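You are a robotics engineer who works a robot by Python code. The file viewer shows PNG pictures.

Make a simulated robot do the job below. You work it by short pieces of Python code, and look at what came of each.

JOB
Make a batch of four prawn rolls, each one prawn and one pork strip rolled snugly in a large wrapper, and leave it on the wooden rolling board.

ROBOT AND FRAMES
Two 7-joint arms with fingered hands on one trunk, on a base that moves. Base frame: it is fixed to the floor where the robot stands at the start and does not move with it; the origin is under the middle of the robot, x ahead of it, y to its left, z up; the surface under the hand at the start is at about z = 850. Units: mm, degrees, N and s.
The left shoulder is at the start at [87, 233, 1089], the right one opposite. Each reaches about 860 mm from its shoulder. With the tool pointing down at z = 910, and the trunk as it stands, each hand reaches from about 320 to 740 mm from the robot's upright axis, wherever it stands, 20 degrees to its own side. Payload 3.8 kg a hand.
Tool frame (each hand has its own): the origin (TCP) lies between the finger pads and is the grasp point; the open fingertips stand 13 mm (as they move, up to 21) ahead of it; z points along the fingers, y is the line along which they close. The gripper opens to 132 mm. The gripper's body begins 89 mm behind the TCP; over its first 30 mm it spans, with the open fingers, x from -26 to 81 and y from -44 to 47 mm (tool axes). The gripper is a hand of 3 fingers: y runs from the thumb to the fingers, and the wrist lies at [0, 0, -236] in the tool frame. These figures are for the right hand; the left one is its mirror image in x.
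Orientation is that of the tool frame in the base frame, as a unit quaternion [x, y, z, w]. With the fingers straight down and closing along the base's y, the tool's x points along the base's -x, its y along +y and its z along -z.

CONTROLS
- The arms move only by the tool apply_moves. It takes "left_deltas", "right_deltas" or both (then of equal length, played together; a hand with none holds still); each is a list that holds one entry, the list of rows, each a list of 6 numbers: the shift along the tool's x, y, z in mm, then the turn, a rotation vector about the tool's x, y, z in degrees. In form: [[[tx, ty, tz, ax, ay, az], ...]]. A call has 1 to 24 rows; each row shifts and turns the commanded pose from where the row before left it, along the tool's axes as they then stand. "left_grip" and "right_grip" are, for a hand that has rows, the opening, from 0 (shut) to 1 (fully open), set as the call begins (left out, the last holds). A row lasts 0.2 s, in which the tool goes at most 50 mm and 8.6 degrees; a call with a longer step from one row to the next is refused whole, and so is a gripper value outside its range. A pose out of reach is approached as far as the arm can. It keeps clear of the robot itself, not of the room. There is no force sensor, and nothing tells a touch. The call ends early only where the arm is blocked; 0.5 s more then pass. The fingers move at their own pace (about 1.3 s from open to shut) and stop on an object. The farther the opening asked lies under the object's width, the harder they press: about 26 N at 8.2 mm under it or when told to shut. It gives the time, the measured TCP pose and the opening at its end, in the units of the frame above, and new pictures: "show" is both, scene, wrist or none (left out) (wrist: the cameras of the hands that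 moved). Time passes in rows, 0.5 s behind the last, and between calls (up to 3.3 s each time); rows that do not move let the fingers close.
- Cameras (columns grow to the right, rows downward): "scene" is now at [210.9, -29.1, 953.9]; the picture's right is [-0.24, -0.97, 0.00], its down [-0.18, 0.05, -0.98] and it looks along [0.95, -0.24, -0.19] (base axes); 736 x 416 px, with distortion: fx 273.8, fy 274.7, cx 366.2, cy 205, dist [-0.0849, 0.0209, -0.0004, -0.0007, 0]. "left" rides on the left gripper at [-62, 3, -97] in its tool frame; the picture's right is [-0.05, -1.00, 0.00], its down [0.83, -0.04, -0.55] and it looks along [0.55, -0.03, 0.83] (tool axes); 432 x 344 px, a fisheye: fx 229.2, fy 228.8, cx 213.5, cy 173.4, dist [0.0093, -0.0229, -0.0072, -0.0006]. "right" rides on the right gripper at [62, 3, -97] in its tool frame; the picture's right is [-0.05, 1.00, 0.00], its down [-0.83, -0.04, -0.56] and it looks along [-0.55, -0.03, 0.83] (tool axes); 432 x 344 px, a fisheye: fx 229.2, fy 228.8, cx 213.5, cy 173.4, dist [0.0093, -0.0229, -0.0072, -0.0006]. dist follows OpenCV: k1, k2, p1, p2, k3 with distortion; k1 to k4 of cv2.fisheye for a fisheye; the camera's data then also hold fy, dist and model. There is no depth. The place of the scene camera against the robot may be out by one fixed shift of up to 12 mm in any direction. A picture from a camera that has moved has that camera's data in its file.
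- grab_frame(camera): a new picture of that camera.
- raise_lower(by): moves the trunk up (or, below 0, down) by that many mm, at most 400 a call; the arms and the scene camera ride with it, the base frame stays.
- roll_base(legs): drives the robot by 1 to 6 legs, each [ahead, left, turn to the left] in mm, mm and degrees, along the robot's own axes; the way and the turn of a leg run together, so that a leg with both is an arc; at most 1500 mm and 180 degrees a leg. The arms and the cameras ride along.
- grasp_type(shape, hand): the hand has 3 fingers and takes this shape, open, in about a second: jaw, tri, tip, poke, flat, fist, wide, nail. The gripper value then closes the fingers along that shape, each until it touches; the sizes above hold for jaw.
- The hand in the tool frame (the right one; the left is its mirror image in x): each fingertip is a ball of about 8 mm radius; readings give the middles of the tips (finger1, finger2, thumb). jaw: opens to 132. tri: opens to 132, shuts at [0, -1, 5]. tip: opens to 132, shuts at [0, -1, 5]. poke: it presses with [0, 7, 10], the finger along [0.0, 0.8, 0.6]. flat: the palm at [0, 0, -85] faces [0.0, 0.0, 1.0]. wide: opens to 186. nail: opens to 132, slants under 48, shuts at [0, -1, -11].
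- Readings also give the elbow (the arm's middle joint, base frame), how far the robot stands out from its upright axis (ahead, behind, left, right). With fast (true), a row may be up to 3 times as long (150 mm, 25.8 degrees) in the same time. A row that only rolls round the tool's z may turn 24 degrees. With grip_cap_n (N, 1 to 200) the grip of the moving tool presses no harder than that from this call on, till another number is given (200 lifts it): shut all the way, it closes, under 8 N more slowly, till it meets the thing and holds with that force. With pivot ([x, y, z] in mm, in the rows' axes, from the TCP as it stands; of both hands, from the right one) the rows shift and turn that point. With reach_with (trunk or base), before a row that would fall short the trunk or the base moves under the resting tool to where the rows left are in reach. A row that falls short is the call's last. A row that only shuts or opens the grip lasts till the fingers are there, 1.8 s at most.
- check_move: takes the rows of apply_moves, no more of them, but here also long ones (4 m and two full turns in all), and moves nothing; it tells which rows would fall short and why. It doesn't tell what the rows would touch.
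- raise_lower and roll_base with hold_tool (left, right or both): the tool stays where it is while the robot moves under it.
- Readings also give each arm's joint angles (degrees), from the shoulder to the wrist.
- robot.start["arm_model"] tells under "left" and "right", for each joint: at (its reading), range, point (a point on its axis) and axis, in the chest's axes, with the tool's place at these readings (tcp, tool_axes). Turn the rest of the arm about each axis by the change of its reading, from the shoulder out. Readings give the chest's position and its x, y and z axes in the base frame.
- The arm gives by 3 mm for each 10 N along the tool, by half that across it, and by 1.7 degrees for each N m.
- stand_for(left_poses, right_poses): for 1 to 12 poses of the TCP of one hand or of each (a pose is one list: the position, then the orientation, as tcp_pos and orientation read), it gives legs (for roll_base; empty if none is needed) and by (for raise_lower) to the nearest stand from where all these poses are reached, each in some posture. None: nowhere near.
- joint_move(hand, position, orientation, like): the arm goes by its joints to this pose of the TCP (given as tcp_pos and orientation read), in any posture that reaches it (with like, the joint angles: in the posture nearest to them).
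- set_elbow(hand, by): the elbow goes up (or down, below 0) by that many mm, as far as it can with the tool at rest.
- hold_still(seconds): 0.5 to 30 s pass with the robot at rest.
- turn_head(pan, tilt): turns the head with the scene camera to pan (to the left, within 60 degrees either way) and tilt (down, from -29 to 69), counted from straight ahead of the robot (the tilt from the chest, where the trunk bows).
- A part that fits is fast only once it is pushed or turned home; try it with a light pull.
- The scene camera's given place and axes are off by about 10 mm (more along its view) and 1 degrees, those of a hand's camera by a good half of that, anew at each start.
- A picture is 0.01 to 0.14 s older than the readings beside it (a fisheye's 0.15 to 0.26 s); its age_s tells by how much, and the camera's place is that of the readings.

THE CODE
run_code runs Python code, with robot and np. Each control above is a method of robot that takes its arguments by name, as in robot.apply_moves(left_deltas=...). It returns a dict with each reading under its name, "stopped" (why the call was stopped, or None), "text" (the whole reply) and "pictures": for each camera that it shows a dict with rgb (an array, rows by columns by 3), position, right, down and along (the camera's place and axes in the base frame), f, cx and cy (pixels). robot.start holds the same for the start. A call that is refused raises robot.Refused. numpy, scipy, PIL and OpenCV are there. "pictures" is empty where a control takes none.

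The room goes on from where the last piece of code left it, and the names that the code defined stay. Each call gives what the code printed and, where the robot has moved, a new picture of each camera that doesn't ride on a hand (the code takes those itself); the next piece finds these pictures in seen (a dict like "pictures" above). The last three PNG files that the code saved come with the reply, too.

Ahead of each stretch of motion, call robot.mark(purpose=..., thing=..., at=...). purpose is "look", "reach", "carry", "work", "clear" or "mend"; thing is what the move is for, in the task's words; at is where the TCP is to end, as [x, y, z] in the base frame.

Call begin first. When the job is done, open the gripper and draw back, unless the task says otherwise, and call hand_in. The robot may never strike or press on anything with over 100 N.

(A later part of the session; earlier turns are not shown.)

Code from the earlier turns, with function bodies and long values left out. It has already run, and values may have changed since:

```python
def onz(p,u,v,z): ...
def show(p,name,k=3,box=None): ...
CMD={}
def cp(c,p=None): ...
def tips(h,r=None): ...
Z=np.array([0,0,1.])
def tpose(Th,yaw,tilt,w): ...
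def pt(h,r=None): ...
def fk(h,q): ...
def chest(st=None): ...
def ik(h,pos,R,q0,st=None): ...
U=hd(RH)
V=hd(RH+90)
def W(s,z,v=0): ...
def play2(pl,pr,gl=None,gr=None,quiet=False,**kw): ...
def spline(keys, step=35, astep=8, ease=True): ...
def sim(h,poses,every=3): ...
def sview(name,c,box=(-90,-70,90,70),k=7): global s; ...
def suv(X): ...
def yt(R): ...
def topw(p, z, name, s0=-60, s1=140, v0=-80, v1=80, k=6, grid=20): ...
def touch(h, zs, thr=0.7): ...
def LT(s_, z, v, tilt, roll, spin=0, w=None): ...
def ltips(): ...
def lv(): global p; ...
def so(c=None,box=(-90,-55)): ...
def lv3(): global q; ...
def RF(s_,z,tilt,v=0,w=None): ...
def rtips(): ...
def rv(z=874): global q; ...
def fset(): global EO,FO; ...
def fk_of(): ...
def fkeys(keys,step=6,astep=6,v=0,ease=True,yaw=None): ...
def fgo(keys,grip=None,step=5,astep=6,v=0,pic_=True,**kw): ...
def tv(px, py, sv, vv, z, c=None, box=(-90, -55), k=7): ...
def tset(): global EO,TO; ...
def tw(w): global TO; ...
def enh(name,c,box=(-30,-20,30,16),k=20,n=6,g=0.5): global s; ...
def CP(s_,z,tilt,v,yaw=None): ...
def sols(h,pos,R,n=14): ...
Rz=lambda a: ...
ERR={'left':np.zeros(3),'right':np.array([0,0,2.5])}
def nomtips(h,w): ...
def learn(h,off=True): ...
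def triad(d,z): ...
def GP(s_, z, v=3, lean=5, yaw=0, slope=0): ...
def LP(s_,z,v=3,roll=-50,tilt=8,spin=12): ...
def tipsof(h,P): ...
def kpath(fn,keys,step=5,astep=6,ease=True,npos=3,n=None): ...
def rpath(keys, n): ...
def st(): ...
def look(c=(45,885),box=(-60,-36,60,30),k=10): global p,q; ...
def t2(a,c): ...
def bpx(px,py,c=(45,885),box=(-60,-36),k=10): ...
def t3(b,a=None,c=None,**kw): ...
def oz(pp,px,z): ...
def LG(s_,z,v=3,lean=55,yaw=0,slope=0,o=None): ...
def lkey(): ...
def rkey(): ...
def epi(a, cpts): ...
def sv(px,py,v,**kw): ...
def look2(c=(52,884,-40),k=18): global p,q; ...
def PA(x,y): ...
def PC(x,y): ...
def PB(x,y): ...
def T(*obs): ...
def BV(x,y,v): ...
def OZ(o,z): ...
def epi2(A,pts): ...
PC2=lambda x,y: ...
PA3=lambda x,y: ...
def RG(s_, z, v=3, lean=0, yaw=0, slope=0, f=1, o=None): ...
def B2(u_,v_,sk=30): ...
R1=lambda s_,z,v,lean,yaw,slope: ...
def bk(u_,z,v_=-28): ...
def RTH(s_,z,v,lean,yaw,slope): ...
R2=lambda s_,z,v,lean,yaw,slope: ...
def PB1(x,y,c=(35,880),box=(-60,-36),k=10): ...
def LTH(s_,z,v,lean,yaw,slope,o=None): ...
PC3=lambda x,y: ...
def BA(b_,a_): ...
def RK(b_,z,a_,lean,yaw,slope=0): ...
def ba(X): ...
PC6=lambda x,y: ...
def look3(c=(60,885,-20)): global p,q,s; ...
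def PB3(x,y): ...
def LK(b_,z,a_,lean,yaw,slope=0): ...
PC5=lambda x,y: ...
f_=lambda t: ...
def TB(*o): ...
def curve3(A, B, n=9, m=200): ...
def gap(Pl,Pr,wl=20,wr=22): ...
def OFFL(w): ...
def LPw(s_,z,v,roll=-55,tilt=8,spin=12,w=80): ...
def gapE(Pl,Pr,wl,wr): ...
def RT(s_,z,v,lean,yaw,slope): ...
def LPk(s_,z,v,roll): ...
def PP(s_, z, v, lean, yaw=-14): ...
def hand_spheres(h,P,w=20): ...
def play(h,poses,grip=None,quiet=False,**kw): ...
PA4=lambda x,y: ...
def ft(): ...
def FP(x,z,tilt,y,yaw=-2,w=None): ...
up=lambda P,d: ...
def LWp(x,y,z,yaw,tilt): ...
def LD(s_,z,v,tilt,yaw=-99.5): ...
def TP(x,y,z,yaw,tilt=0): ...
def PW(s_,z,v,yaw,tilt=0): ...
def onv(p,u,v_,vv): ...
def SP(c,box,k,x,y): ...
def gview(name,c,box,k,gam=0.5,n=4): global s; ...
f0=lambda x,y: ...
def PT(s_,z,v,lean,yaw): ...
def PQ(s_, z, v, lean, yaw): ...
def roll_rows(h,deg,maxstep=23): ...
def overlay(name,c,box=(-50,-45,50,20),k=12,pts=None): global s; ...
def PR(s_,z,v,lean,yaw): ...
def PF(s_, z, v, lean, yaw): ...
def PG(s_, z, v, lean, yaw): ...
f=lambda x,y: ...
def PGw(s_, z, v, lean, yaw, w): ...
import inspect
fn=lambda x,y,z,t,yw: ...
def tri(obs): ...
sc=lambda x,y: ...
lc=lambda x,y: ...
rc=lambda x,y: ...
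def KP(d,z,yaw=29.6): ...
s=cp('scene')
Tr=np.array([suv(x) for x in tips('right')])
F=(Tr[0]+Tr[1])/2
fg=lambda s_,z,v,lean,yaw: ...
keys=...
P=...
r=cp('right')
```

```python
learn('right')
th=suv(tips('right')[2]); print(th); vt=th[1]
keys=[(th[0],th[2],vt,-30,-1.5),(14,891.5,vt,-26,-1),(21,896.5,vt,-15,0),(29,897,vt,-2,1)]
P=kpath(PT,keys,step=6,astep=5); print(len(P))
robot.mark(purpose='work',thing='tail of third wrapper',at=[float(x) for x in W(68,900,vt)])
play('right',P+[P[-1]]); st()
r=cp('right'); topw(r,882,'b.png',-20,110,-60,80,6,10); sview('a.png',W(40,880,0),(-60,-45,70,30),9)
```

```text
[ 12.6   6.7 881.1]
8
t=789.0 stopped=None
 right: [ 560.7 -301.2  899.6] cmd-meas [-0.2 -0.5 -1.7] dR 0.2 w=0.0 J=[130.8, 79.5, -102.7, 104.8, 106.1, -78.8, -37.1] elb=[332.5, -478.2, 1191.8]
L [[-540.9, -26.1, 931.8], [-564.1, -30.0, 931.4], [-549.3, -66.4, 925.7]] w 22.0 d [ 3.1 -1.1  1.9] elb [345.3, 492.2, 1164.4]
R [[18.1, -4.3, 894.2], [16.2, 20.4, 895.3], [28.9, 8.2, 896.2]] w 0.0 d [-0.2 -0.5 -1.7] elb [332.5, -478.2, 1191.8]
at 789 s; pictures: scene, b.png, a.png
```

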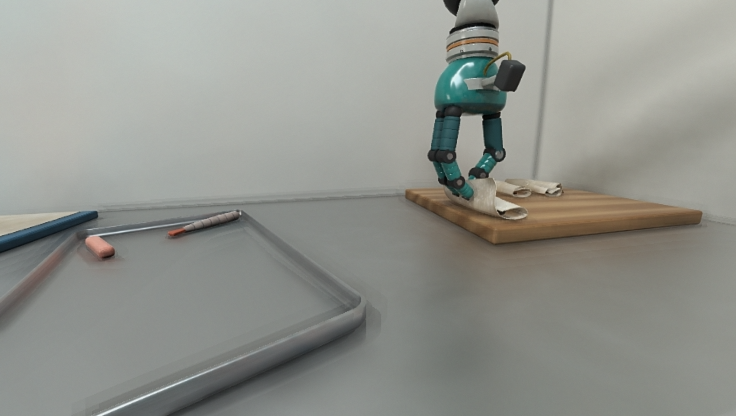

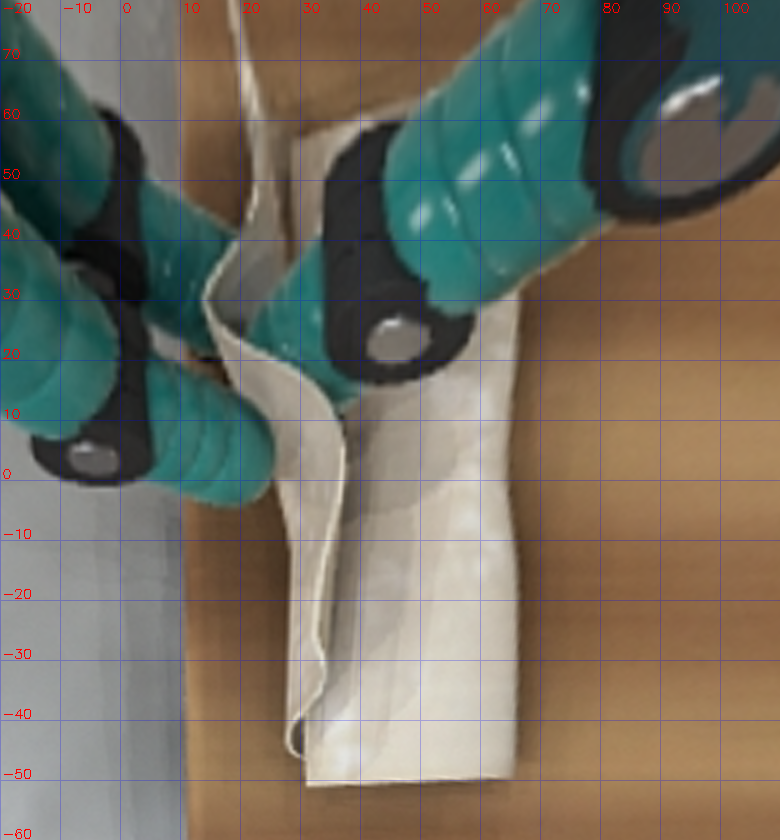

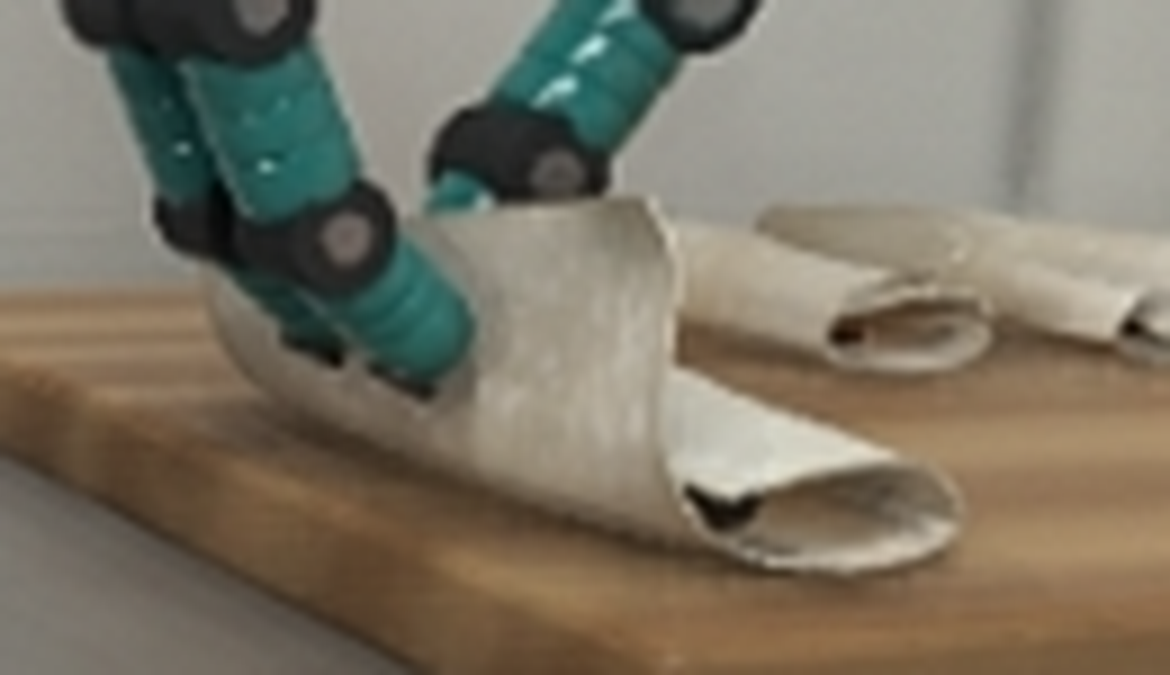

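```python
learn('right')
keys=[(29,896.2,vt+1,-2,1),(30,891,vt+1,2,1),(31.5,888.3,vt+1,5,1),(37,888,vt+1,5,1),(41,888,vt+1,5,1)]
P=kpath(PT,keys,step=3.5,astep=4); print(len(P))
play('right',P+[P[-1]]); st()
r=cp('right'); topw(r,882,'b.png',-20,110,-60,80,6,10); sview('a.png',W(40,880,0),(-60,-45,70,30),9)
```

```text
7
t=791.0 stopped=None
 right: [ 558.5 -313.5  891.9] cmd-meas [-0.5 -0.5 -1.8] dR 0.1 w=0.0 J=[127.4, 84.8, -101.1, 105.2, 108.7, -74.2, -42.8] elb=[309.5, -496.8, 1183.5]
L [[-541.1, -26.3, 932.2], [-564.2, -30.3, 931.8], [-549.4, -66.6, 926.1]] w 22.0 d [ 3.3 -1.3  1.5] elb [349.5, 492.3, 1167.2]
R [[30.0, -4.5, 887.3], [28.2, 20.3, 888.6], [40.0, 8.5, 889.1]] w 0.0 d [-0.5 -0.5 -1.8] elb [309.5, -496.8, 1183.5]
at 791 s; pictures: scene, b.png, a.png
```

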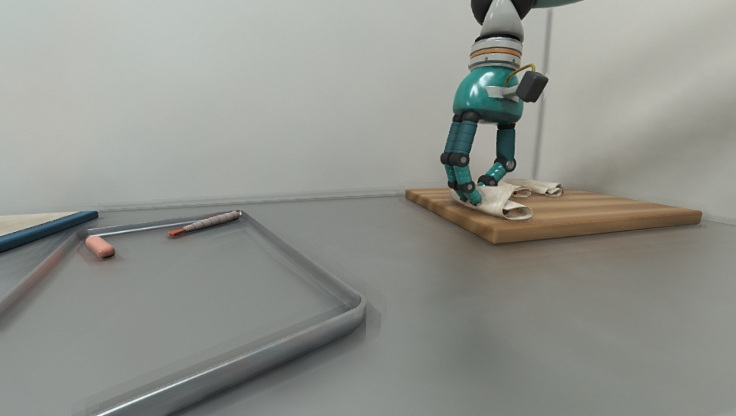

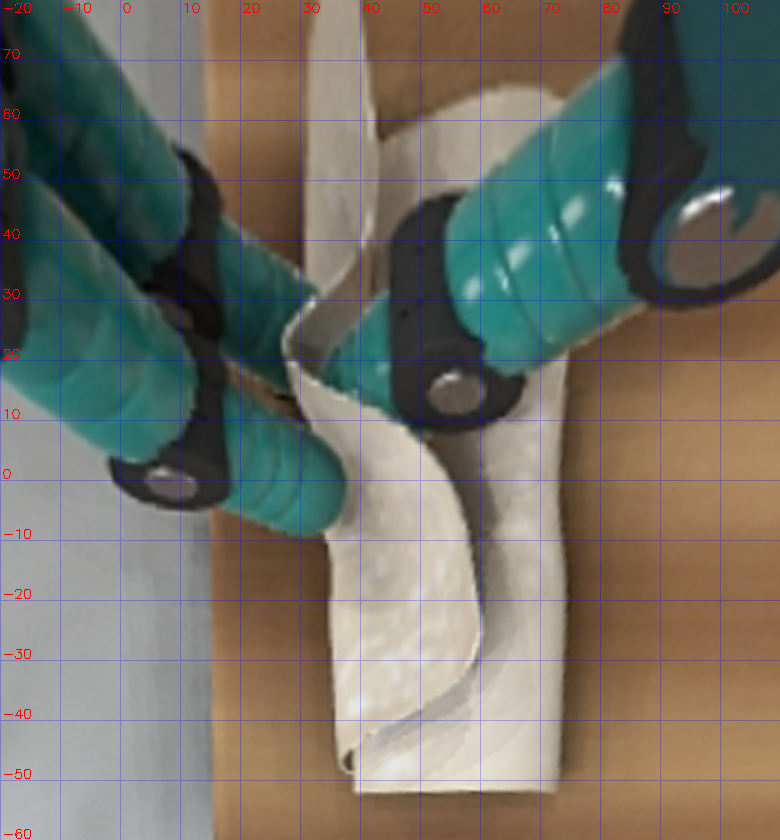

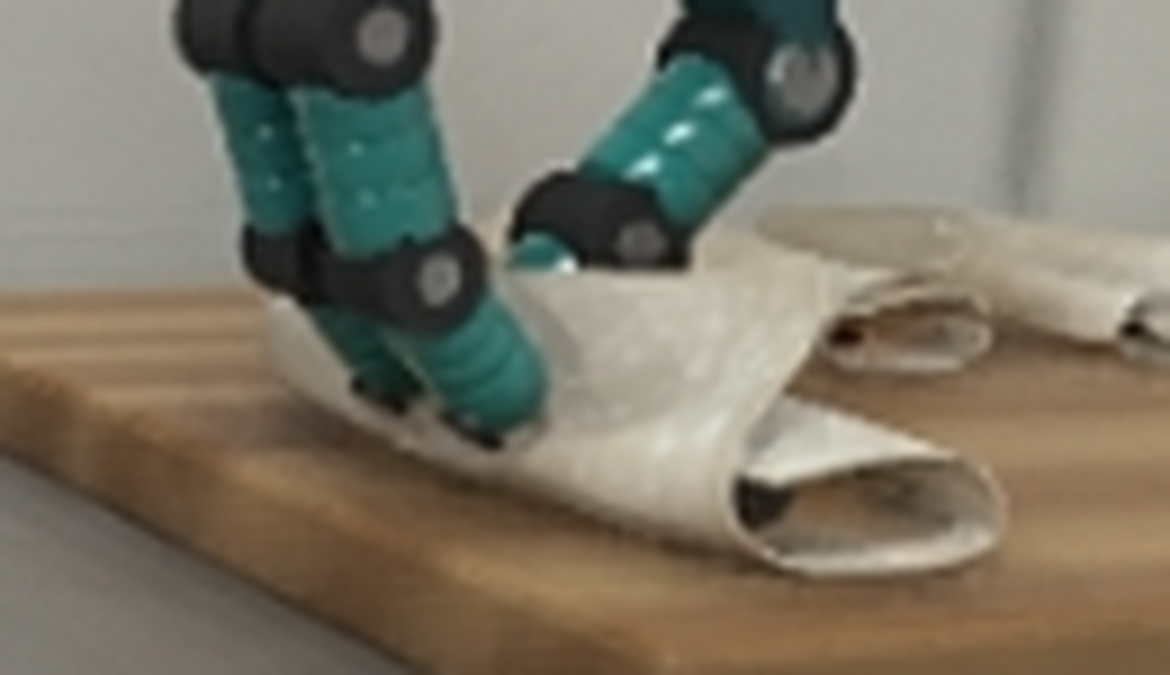

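```python
f=gview('a.png',W(55,880,-45),(-32,-30,32,14),18,0.6)
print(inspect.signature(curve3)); print(s['position'])
```

```text
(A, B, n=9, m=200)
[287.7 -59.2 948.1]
at 791 s; pictures: a.png
```

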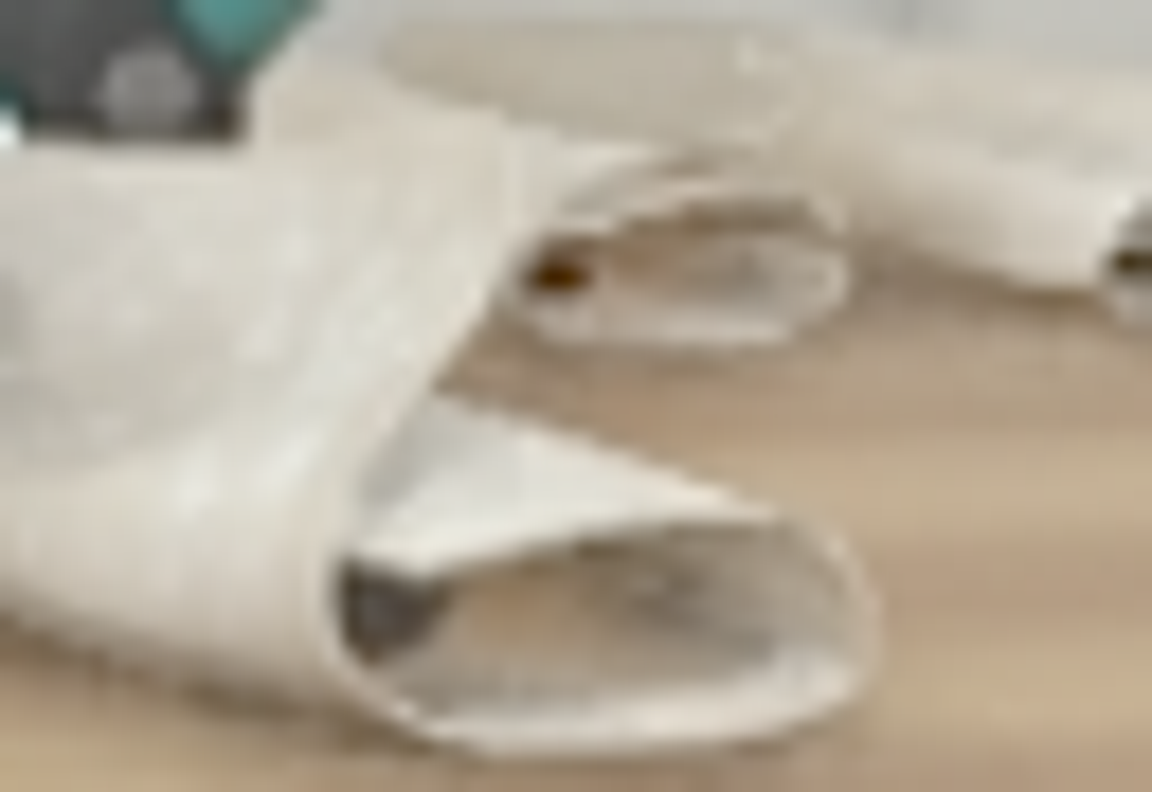

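```python
pts=[(425,575),(560,540),(700,515),(800,520),(860,570),(875,640),(830,710),(720,745),(560,755),(440,735),(360,680),(325,600),(345,510),(410,410),(480,310),(520,220),(510,150)]
vs=[-51,-51,-51,-50.5,-50,-50,-49.5,-49,-48.5,-48.5,-48,-48,-47.5,-47,-46.5,-46,-46]
Q=np.array([onv(*f(x,y),v_) for (x,y),v_ in zip(pts,vs)]); L=np.r_[0,np.cumsum(np.linalg.norm(np.diff(Q,axis=0),axis=1))]
print(np.c_[Q,L].round(1))
print([onv(*f(390,615),v_) for v_ in (-38,-33,-28)])
```

```text
[[ 37.2 -51.  881.7   0. ]
 [ 46.8 -51.  883.4   9.7]
 [ 57.1 -51.  884.5  20.1]
 [ 65.2 -50.5 883.7  28.3]
 [ 70.7 -50.  880.1  34.9]
 [ 72.6 -50.  875.5  39.8]
 [ 70.3 -49.5 871.   44.9]
 [ 62.5 -49.  869.   53. ]
 [ 50.8 -48.5 868.9  64.7]
 [ 41.7 -48.5 870.7  74. ]
 [ 35.8 -48.  874.5  81. ]
 [ 32.6 -48.  879.7  87.1]
 [ 33.8 -47.5 885.1  92.7]
 [ 38.2 -47.  891.  100. ]
 [ 42.9 -46.5 897.  107.7]
 [ 45.6 -46.  902.4 113.7]
 [ 44.4 -46.  906.7 118.2]]
[array([ 45.6, -38. , 875.7]), array([ 49.7, -33. , 874.3]), array([ 53.8, -28. , 873. ])]
at 791 s; pictures: none, as the robot has not moved
```

```python
keys=[(41,888,vt+1,5,1),(39.5,895,vt+1,2,1),(32,897.5,vt+1,-5,0.5),(22,896,vt+1,-15,0),(13.5,890.5,vt+1,-25,-0.5),(10,883,vt+1,-29,-1)]
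P=kpath(PT,keys,step=6,astep=5); print(len(P))
robot.mark(purpose='mend',thing='third prawn roll',at=[float(x) for x in P[-1][0]])
play('right',P+[P[-1]]); st()
r=cp('right'); topw(r,878,'b.png',-30,100,-60,80,6,10); sview('a.png',W(30,880,0),(-60,-45,70,30),9)
```

```text
10
t=793.3 stopped=None
 right: [ 564.8 -283.5  883.1] cmd-meas [-1.3  1.5 -0.8] dR 0.1 w=0.0 J=[132.8, 58.6, -108.5, 99.3, 98.3, -94.5, -21.1] elb=[408.6, -389.1, 1194.8]
L [[-540.7, -26.2, 932.3], [-563.8, -30.1, 931.9], [-549.0, -66.5, 926.2]] w 22.0 d [ 3.2 -0.9  1.4] elb [345.4, 492.6, 1160.0]
R [[2.7, -3.0, 875.3], [1.3, 21.8, 875.6], [10.4, 9.6, 882.5]] w 0.0 d [-1.3  1.5 -0.8] elb [408.6, -389.1, 1194.8]
at 794 s; pictures: scene, b.png, a.png
```

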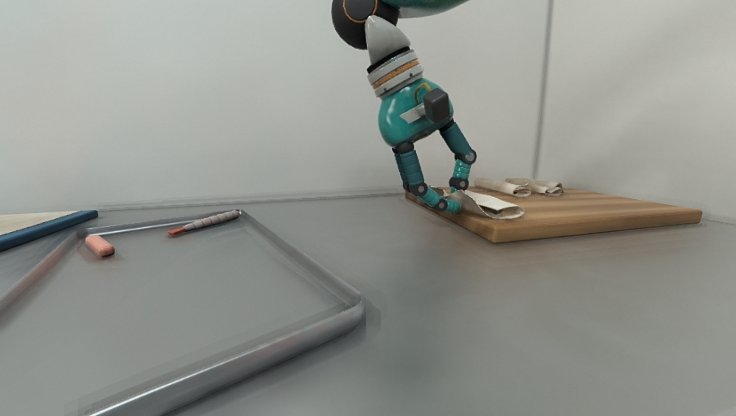

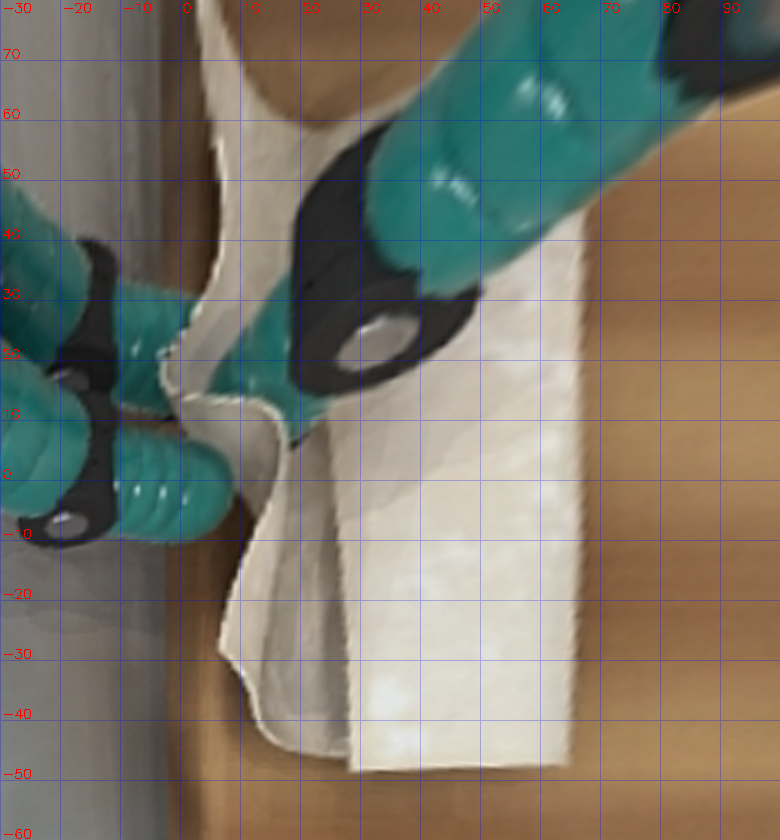

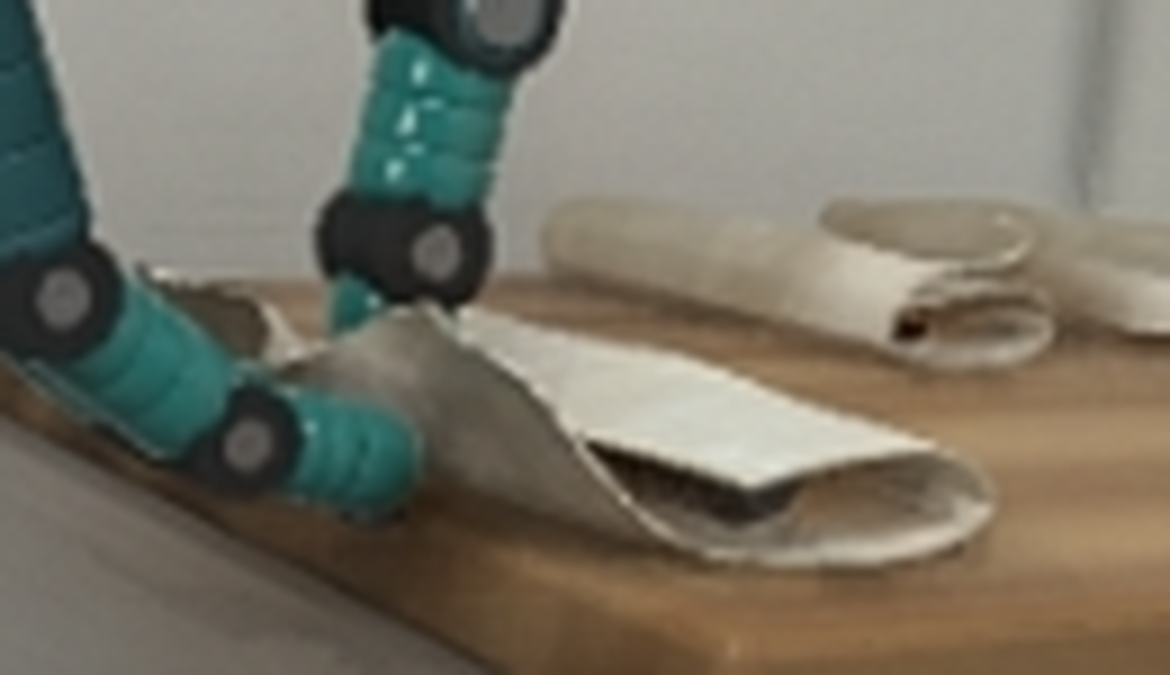

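```python
Tt,Rr=CMD['right']; c=suv(Tt-ERR['right']+Rr.apply([0,-0.5,4.5])); print(c)
vv=c[1]
P=[PP(c[0]-1,c[2]-0.5,vv,-29,-1),PP(c[0]-4,c[2]-1,vv,-29,-1)]+kpath(PP,[(c[0]-4,c[2]-1,vv,-29,-1),(-10,881,vv,-28,-1),(-13,892,vv,-25,-1),(0,908,vv,-16,-1),(25,912,vv-1,-6,-1)],step=9,astep=5)
play('right',P+[P[-1]],24/132,grip_cap_n=200); learn('right'); st()
r=cp('right'); topw(r,878,'b.png',-30,100,-60,80,6,10); sview('a.png',W(30,880,0),(-60,-45,70,30),9)
```

```text
[  7.2   8.  880.3]
t=796.1 stopped=None
 right: [ 559.7 -299.7  914.9] cmd-meas [-0.4 -1.4 -0.2] dR 0.5 w=24.0 J=[131.6, 77.7, -100.8, 104.5, 105.0, -83.9, -32.8] elb=[338.1, -468.7, 1198.2]
L [[-540.7, -26.2, 932.4], [-563.8, -30.1, 932.0], [-549.0, -66.5, 926.3]] w 22.0 d [ 3.2 -0.9  1.3] elb [347.0, 491.6, 1164.5]
R [[2.8, -4.0, 908.1], [3.7, 19.0, 908.5], [44.0, 6.9, 912.9]] w 24.0 d [-0.4 -1.4 -0.2] elb [338.1, -468.7, 1198.2]
at 796 s; pictures: scene, b.png, a.png
```

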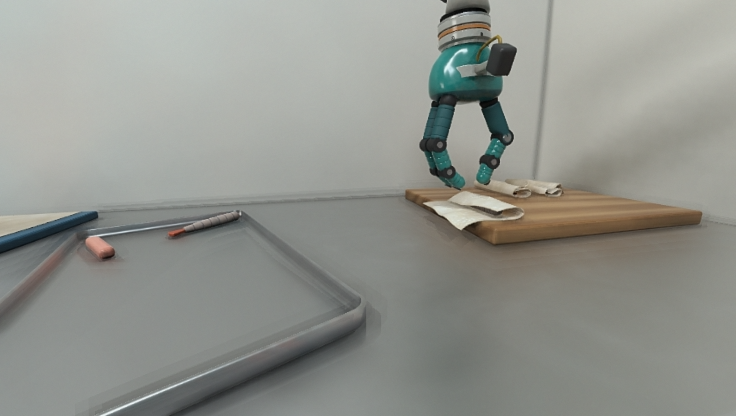

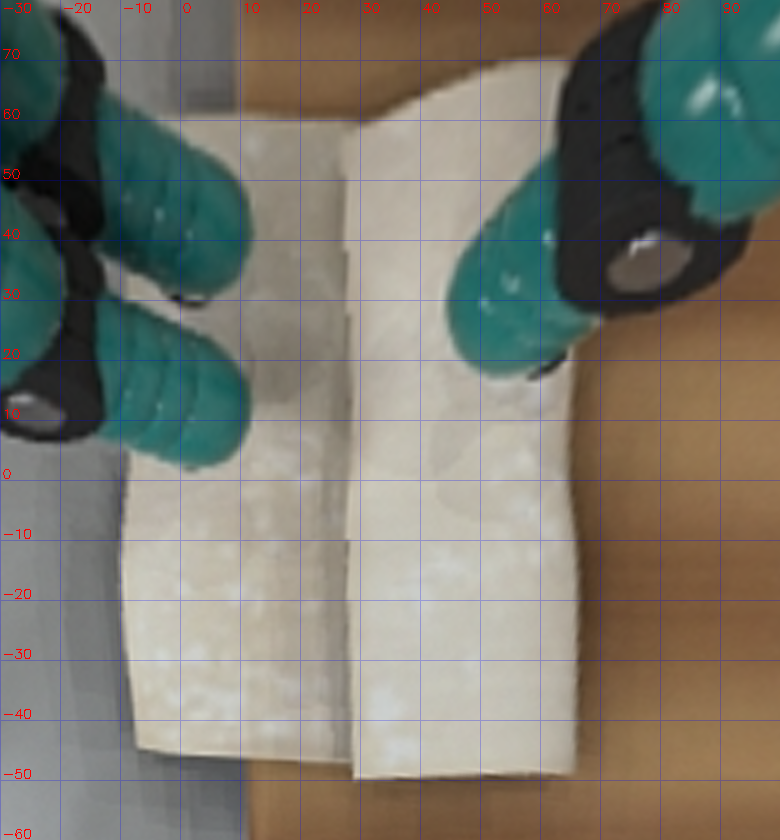

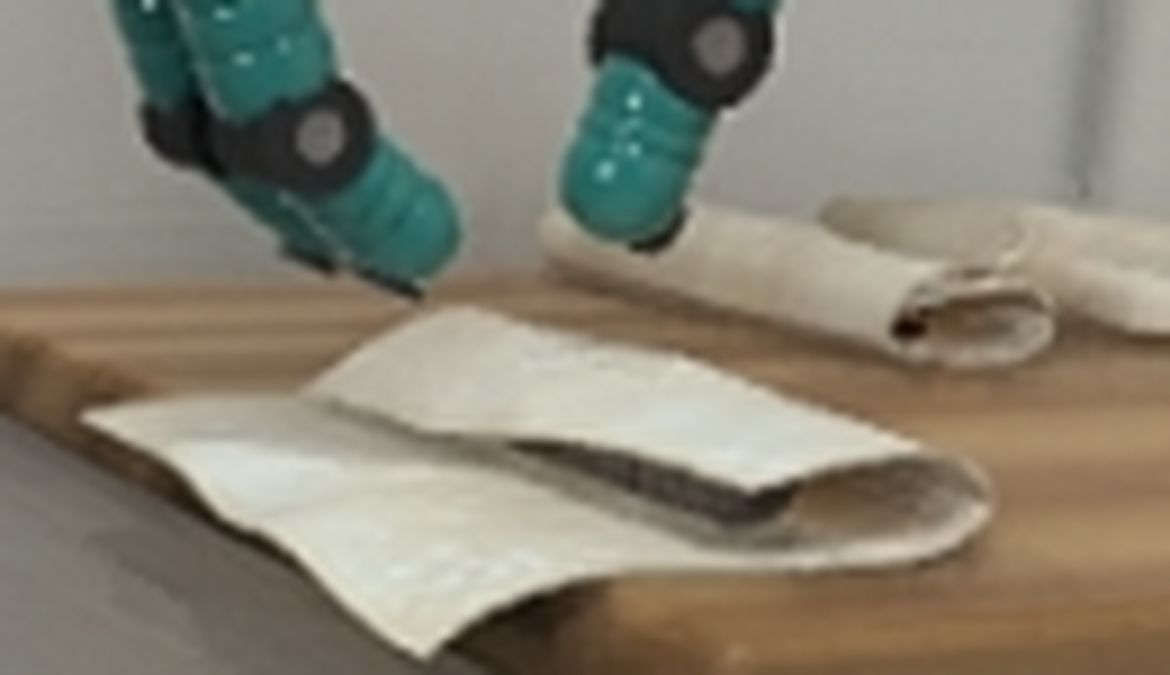

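```python
print([suv(onz(*SP(W(30,880,0),(-60,-45,70,30),9,x,y),z)).round(1).tolist() for x,y,z in ((735,522,870),(640,497,870),(570,468,870))])
Tr=np.array([suv(x) for x in tips('right')]); F=(Tr[0]+Tr[1])/2
fg=lambda s_,z,v,lean,yaw: PGw(s_,z,v,lean,yaw,36)
keys=[(F[0]-6,F[2]-0.6,F[1],-6,-1),(17,905,7,-2,-0.5),(24.3,895,7,0,0),(25.2,887,7,0,0),(25.2,881,7,0,0)]
P=kpath(fg,keys,step=7,astep=5)
play('right',P+[P[-1]],36/132); st()
r=cp('right'); topw(r,878,'b.png',-30,100,-60,80,6,10); sview('a.png',W(40,880,0),(-60,-45,70,30),9)
```

```text
[[42.1, -25.7, 870.0], [38.1, -10.3, 870.0], [38.9, 7.9, 870.0]]
t=798.3 stopped=None
 right: [ 556.6 -329.3  888.5] cmd-meas [-2.   0.2 -2.7] dR 0.4 w=35.9 J=[128.6, 84.3, -102.7, 105.4, 105.6, -76.7, -40.3] elb=[313.7, -497.3, 1185.1]
L [[-540.8, -26.2, 932.4], [-563.9, -30.1, 932.0], [-549.1, -66.5, 926.3]] w 22.0 d [ 3.2 -1.   1.3] elb [344.8, 493.6, 1163.3]
R [[27.0, -2.5, 883.4], [27.2, 20.7, 883.4], [80.0, 8.5, 883.6]] w 35.9 d [-2.   0.2 -2.7] elb [313.7, -497.3, 1185.1]
at 799 s; pictures: scene, b.png, a.png
```

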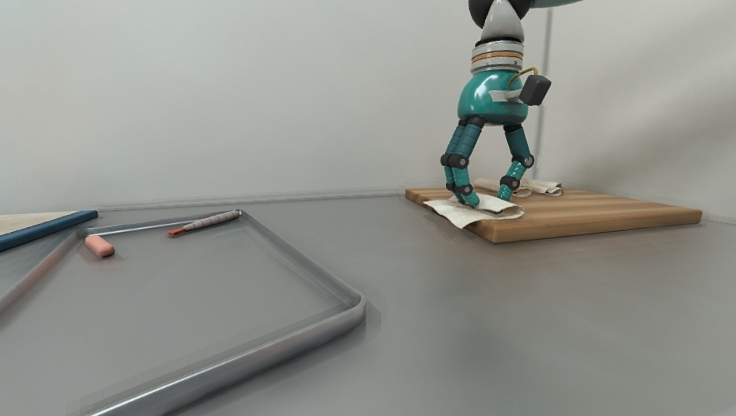

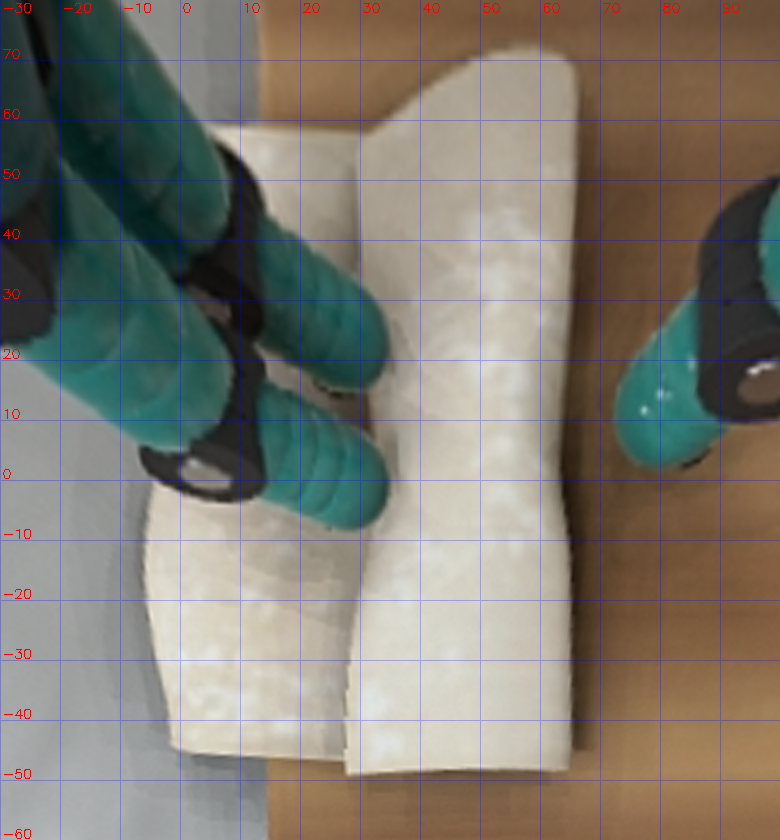

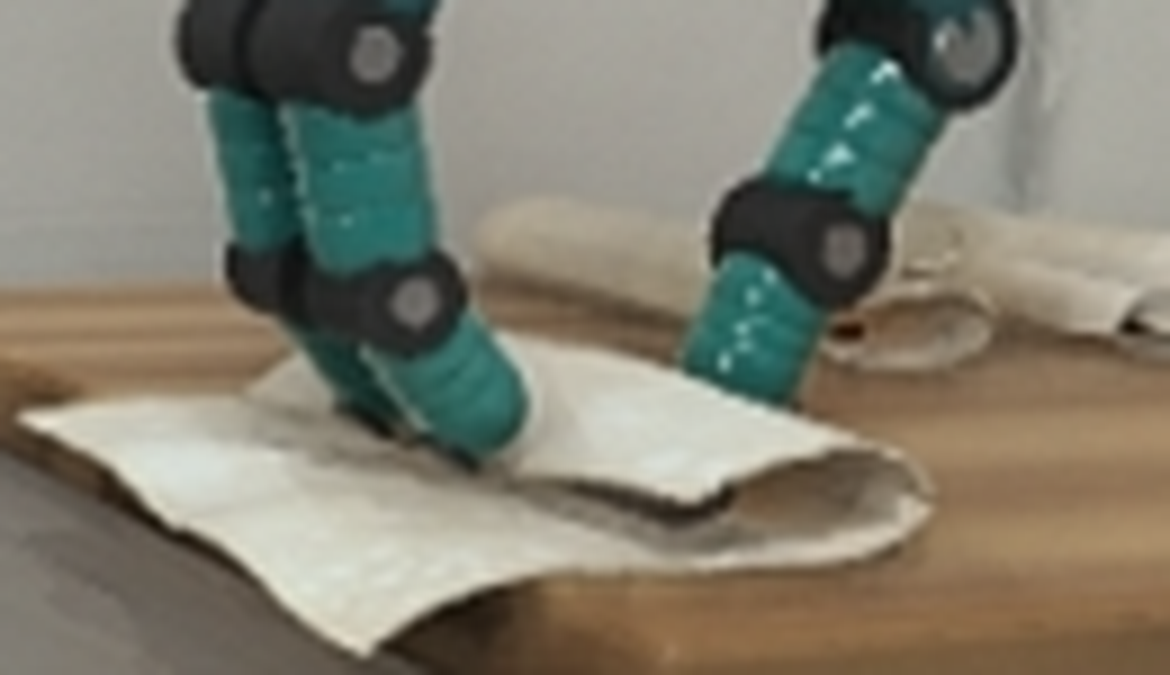

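```python
p0,R0=CMD['right']
P=[(p0+U*a+Z*b-V*1.5,R0) for a,b in ((-2.5,-1.5),(-3,-2.3),(-2,-2.3),(-1,-2.3),(-1,-2.3))]
play('right',P,22/132,grip_cap_n=2.5); st()
r=cp('right'); topw(r,878,'b.png',-30,100,-60,80,6,10); sview('a.png',W(40,880,0),(-60,-45,70,30),9)
```

```text
t=799.8 stopped=None
 right: [ 555.4 -328.7  886.2] cmd-meas [-2.1  0.9 -2.7] dR 0.4 w=24.7 J=[128.3, 84.4, -102.6, 105.9, 105.4, -76.4, -39.9] elb=[313.7, -498.2, 1183.9]
L [[-540.8, -26.2, 932.3], [-563.9, -30.1, 931.9], [-549.1, -66.5, 926.2]] w 22.0 d [ 3.2 -1.   1.4] elb [344.8, 493.6, 1163.3]
R [[32.4, -4.8, 881.2], [32.5, 19.5, 881.3], [71.4, 7.8, 882.9]] w 24.7 d [-2.1  0.9 -2.7] elb [313.7, -498.2, 1183.9]
at 800 s; pictures: scene, b.png, a.png
```

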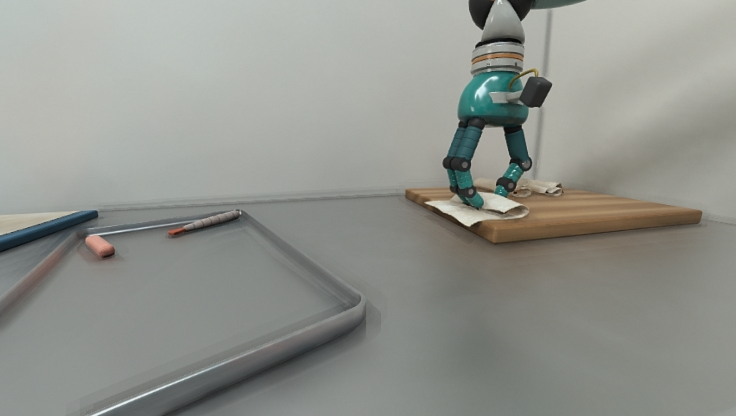

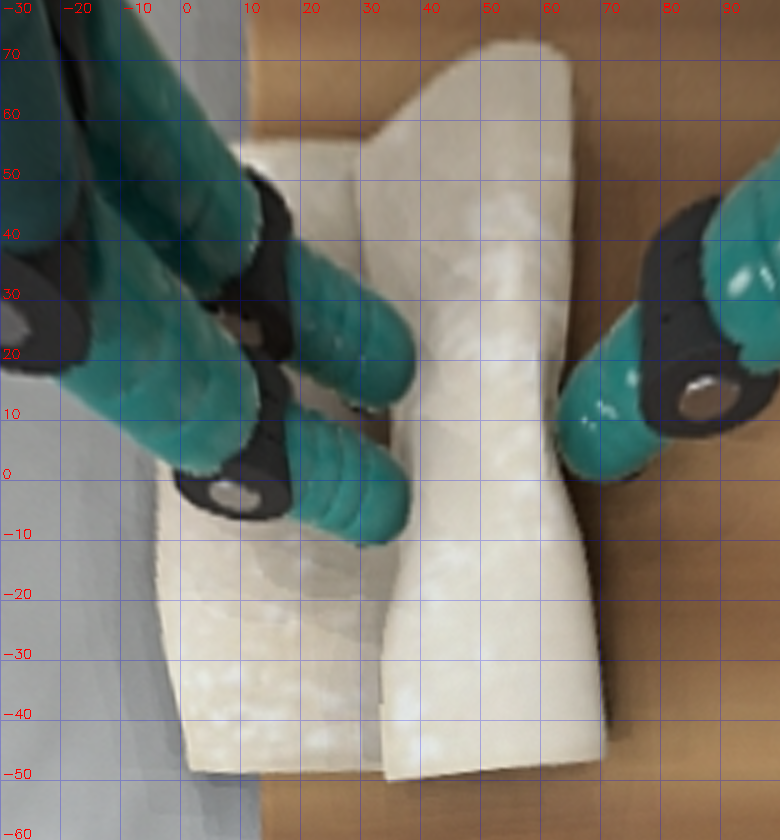

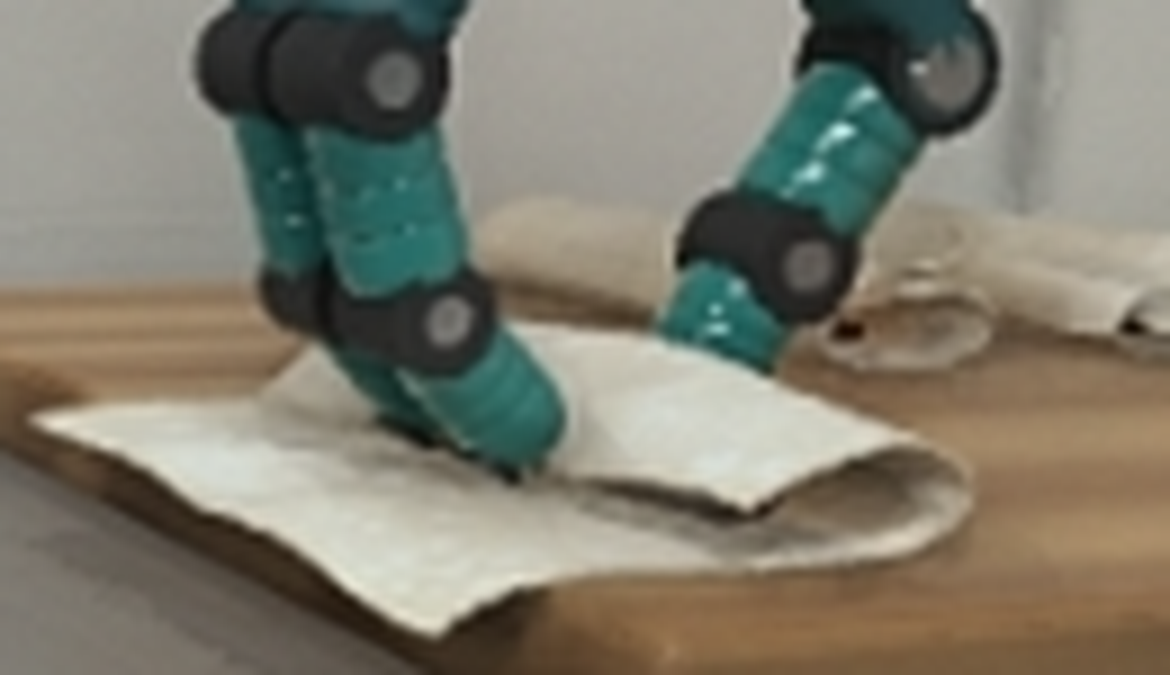

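```python
learn('right')
Tt,Rr=CMD['right']; c=suv(Tt-ERR['right']+Rr.apply([0,-0.5,4.5])); print(c)
P=[PP(c[0]+0.3,c[2],c[1],0,-1.5),PP(c[0]+0.6,c[2]-0.3,c[1],0,-2.5)]
play('right',P,quiet=True)
robot.mark(purpose='reach',thing='tail of third wrapper',at=[float(x) for x in W(2,876,9)])
s0=c[0]+0.6
P=[PP(s0,c[2],c[1],0,-2.5),PP(s0,c[2]+1.5,c[1],0,-2.5),PP(s0-0.5,889,c[1],0,-2.5),PP(s0-2,899,c[1],-2,-2),PP(s0-8,908,c[1],-7,-1.5)]
play('right',P+[P[-1]],38/132,grip_cap_n=200); learn('right'); st()
r=cp('right'); topw(r,869,'b.png',-30,100,-60,80,6,10); topw(r,881,'c.png',-30,100,-60,80,6,10); sview('a.png',W(40,880,0),(-60,-45,70,30),9)
```

```text
[ 52.9   7.6 881.7]
t=802.9 stopped=None
 right: [ 554.6 -319.6  912.6] cmd-meas [-0.  -0.4 -2.9] dR 0.4 w=38.7 J=[131.7, 79.8, -101.8, 105.0, 104.2, -84.5, -34.0] elb=[332.7, -478.2, 1196.0]
L [[-540.9, -26.9, 932.4], [-564.0, -30.9, 932.1], [-549.2, -67.2, 926.5]] w 22.0 d [ 3.9 -1.2  1.2] elb [344.8, 493.6, 1163.3]
R [[16.4, -6.4, 904.2], [18.3, 18.1, 904.3], [72.1, 4.5, 912.5]] w 38.7 d [-0.  -0.4 -2.9] elb [332.7, -478.2, 1196.0]
at 803 s; pictures: scene, b.png, c.png, a.png
```

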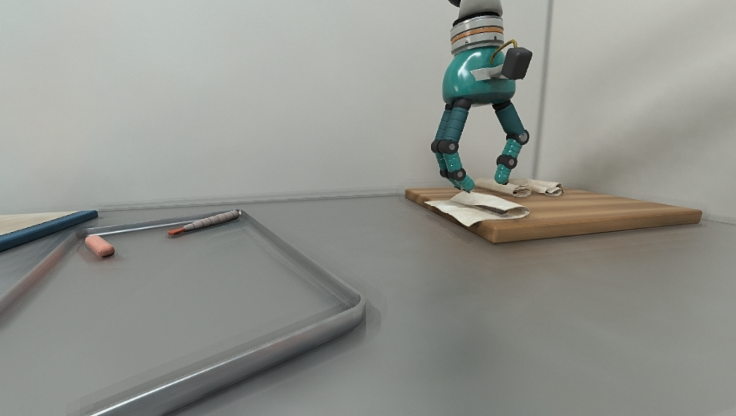

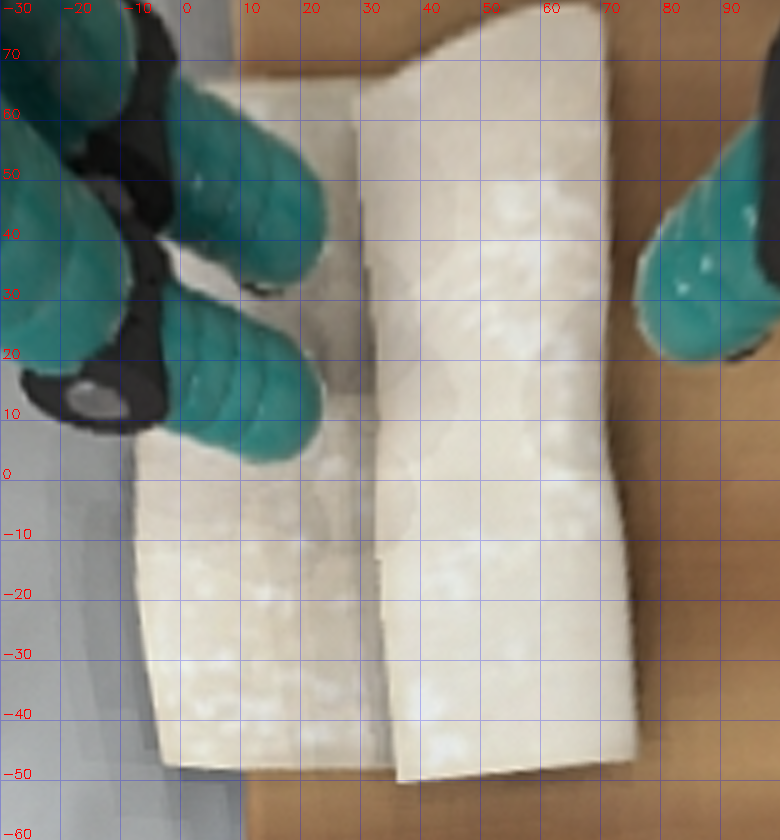

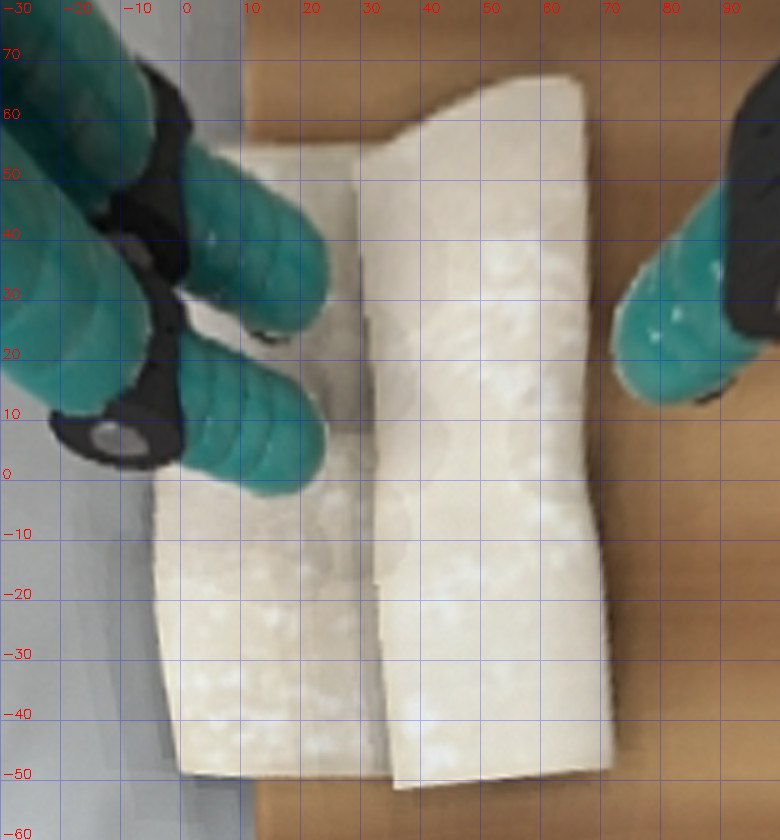

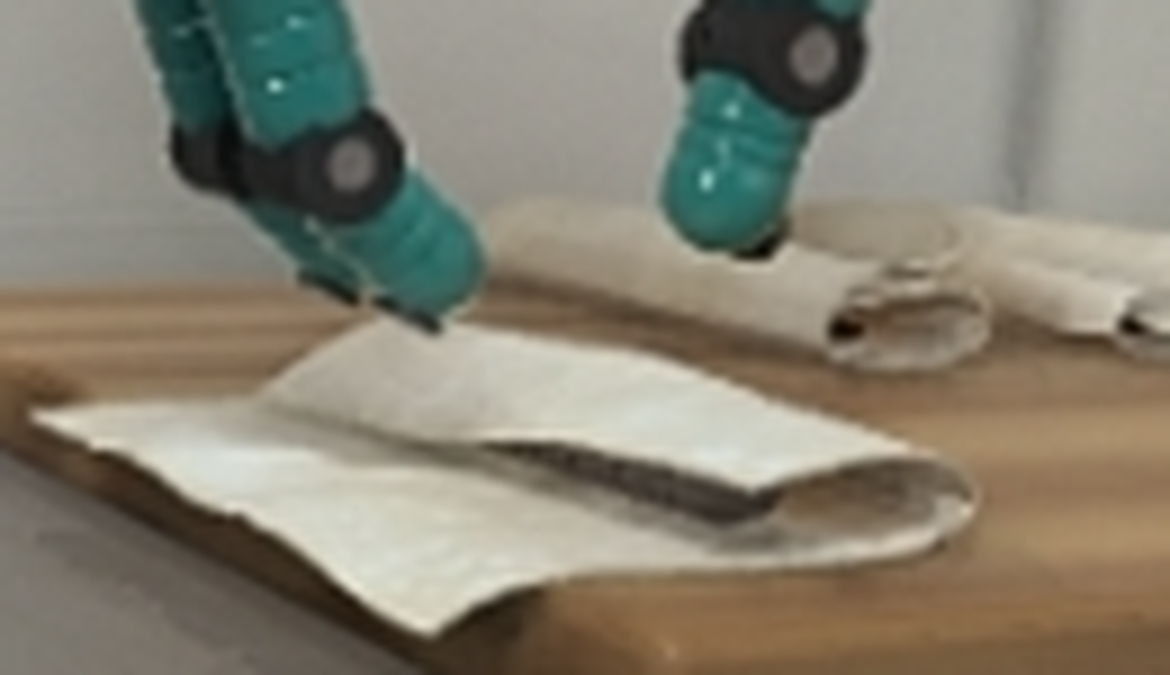

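```python
Tr=np.array([suv(x) for x in tips('right')]); F=(Tr[0]+Tr[1])/2
fg=lambda s_,z,v,lean,yaw: PGw(s_,z,v,lean,yaw,19)
keys=[(F[0]+9.7,F[2]+1.2,F[1],-7,-1.5),(0,901,8,-17,-0.5),(-21,883,9,-29,0),(-25,868,9,-33,0),(-19,860.6,9,-33.5,0),(-9.5,860.2,9,-33.5,0)]
P=kpath(fg,keys,step=7.5,astep=5); print(len(P))
play('right',P+[P[-1]],19/132); st()
r=cp('right'); topw(r,869,'b.png',-40,90,-60,80,6,10); sview('a.png',W(20,880,0),(-80,-50,80,35),7)
```

```text
14
t=806.0 stopped=None
 right: [ 567.  -279.4  874. ] cmd-meas [-2.  -0.8 -2.7] dR 0.4 w=18.7 J=[132.2, 54.7, -110.1, 97.9, 97.0, -95.8, -19.8] elb=[420.8, -370.0, 1192.0]
L [[-541.2, -26.8, 932.5], [-564.4, -30.7, 932.1], [-549.6, -67.0, 926.4]] w 22.0 d [ 3.7 -1.5  1.2] elb [344.8, 493.6, 1163.3]
R [[-10.1, -1.7, 859.9], [-10.7, 22.2, 860.6], [19.4, 11.8, 880.0]] w 18.7 d [-2.  -0.8 -2.7] elb [420.8, -370.0, 1192.0]
at 806 s; pictures: scene, b.png, a.png
```

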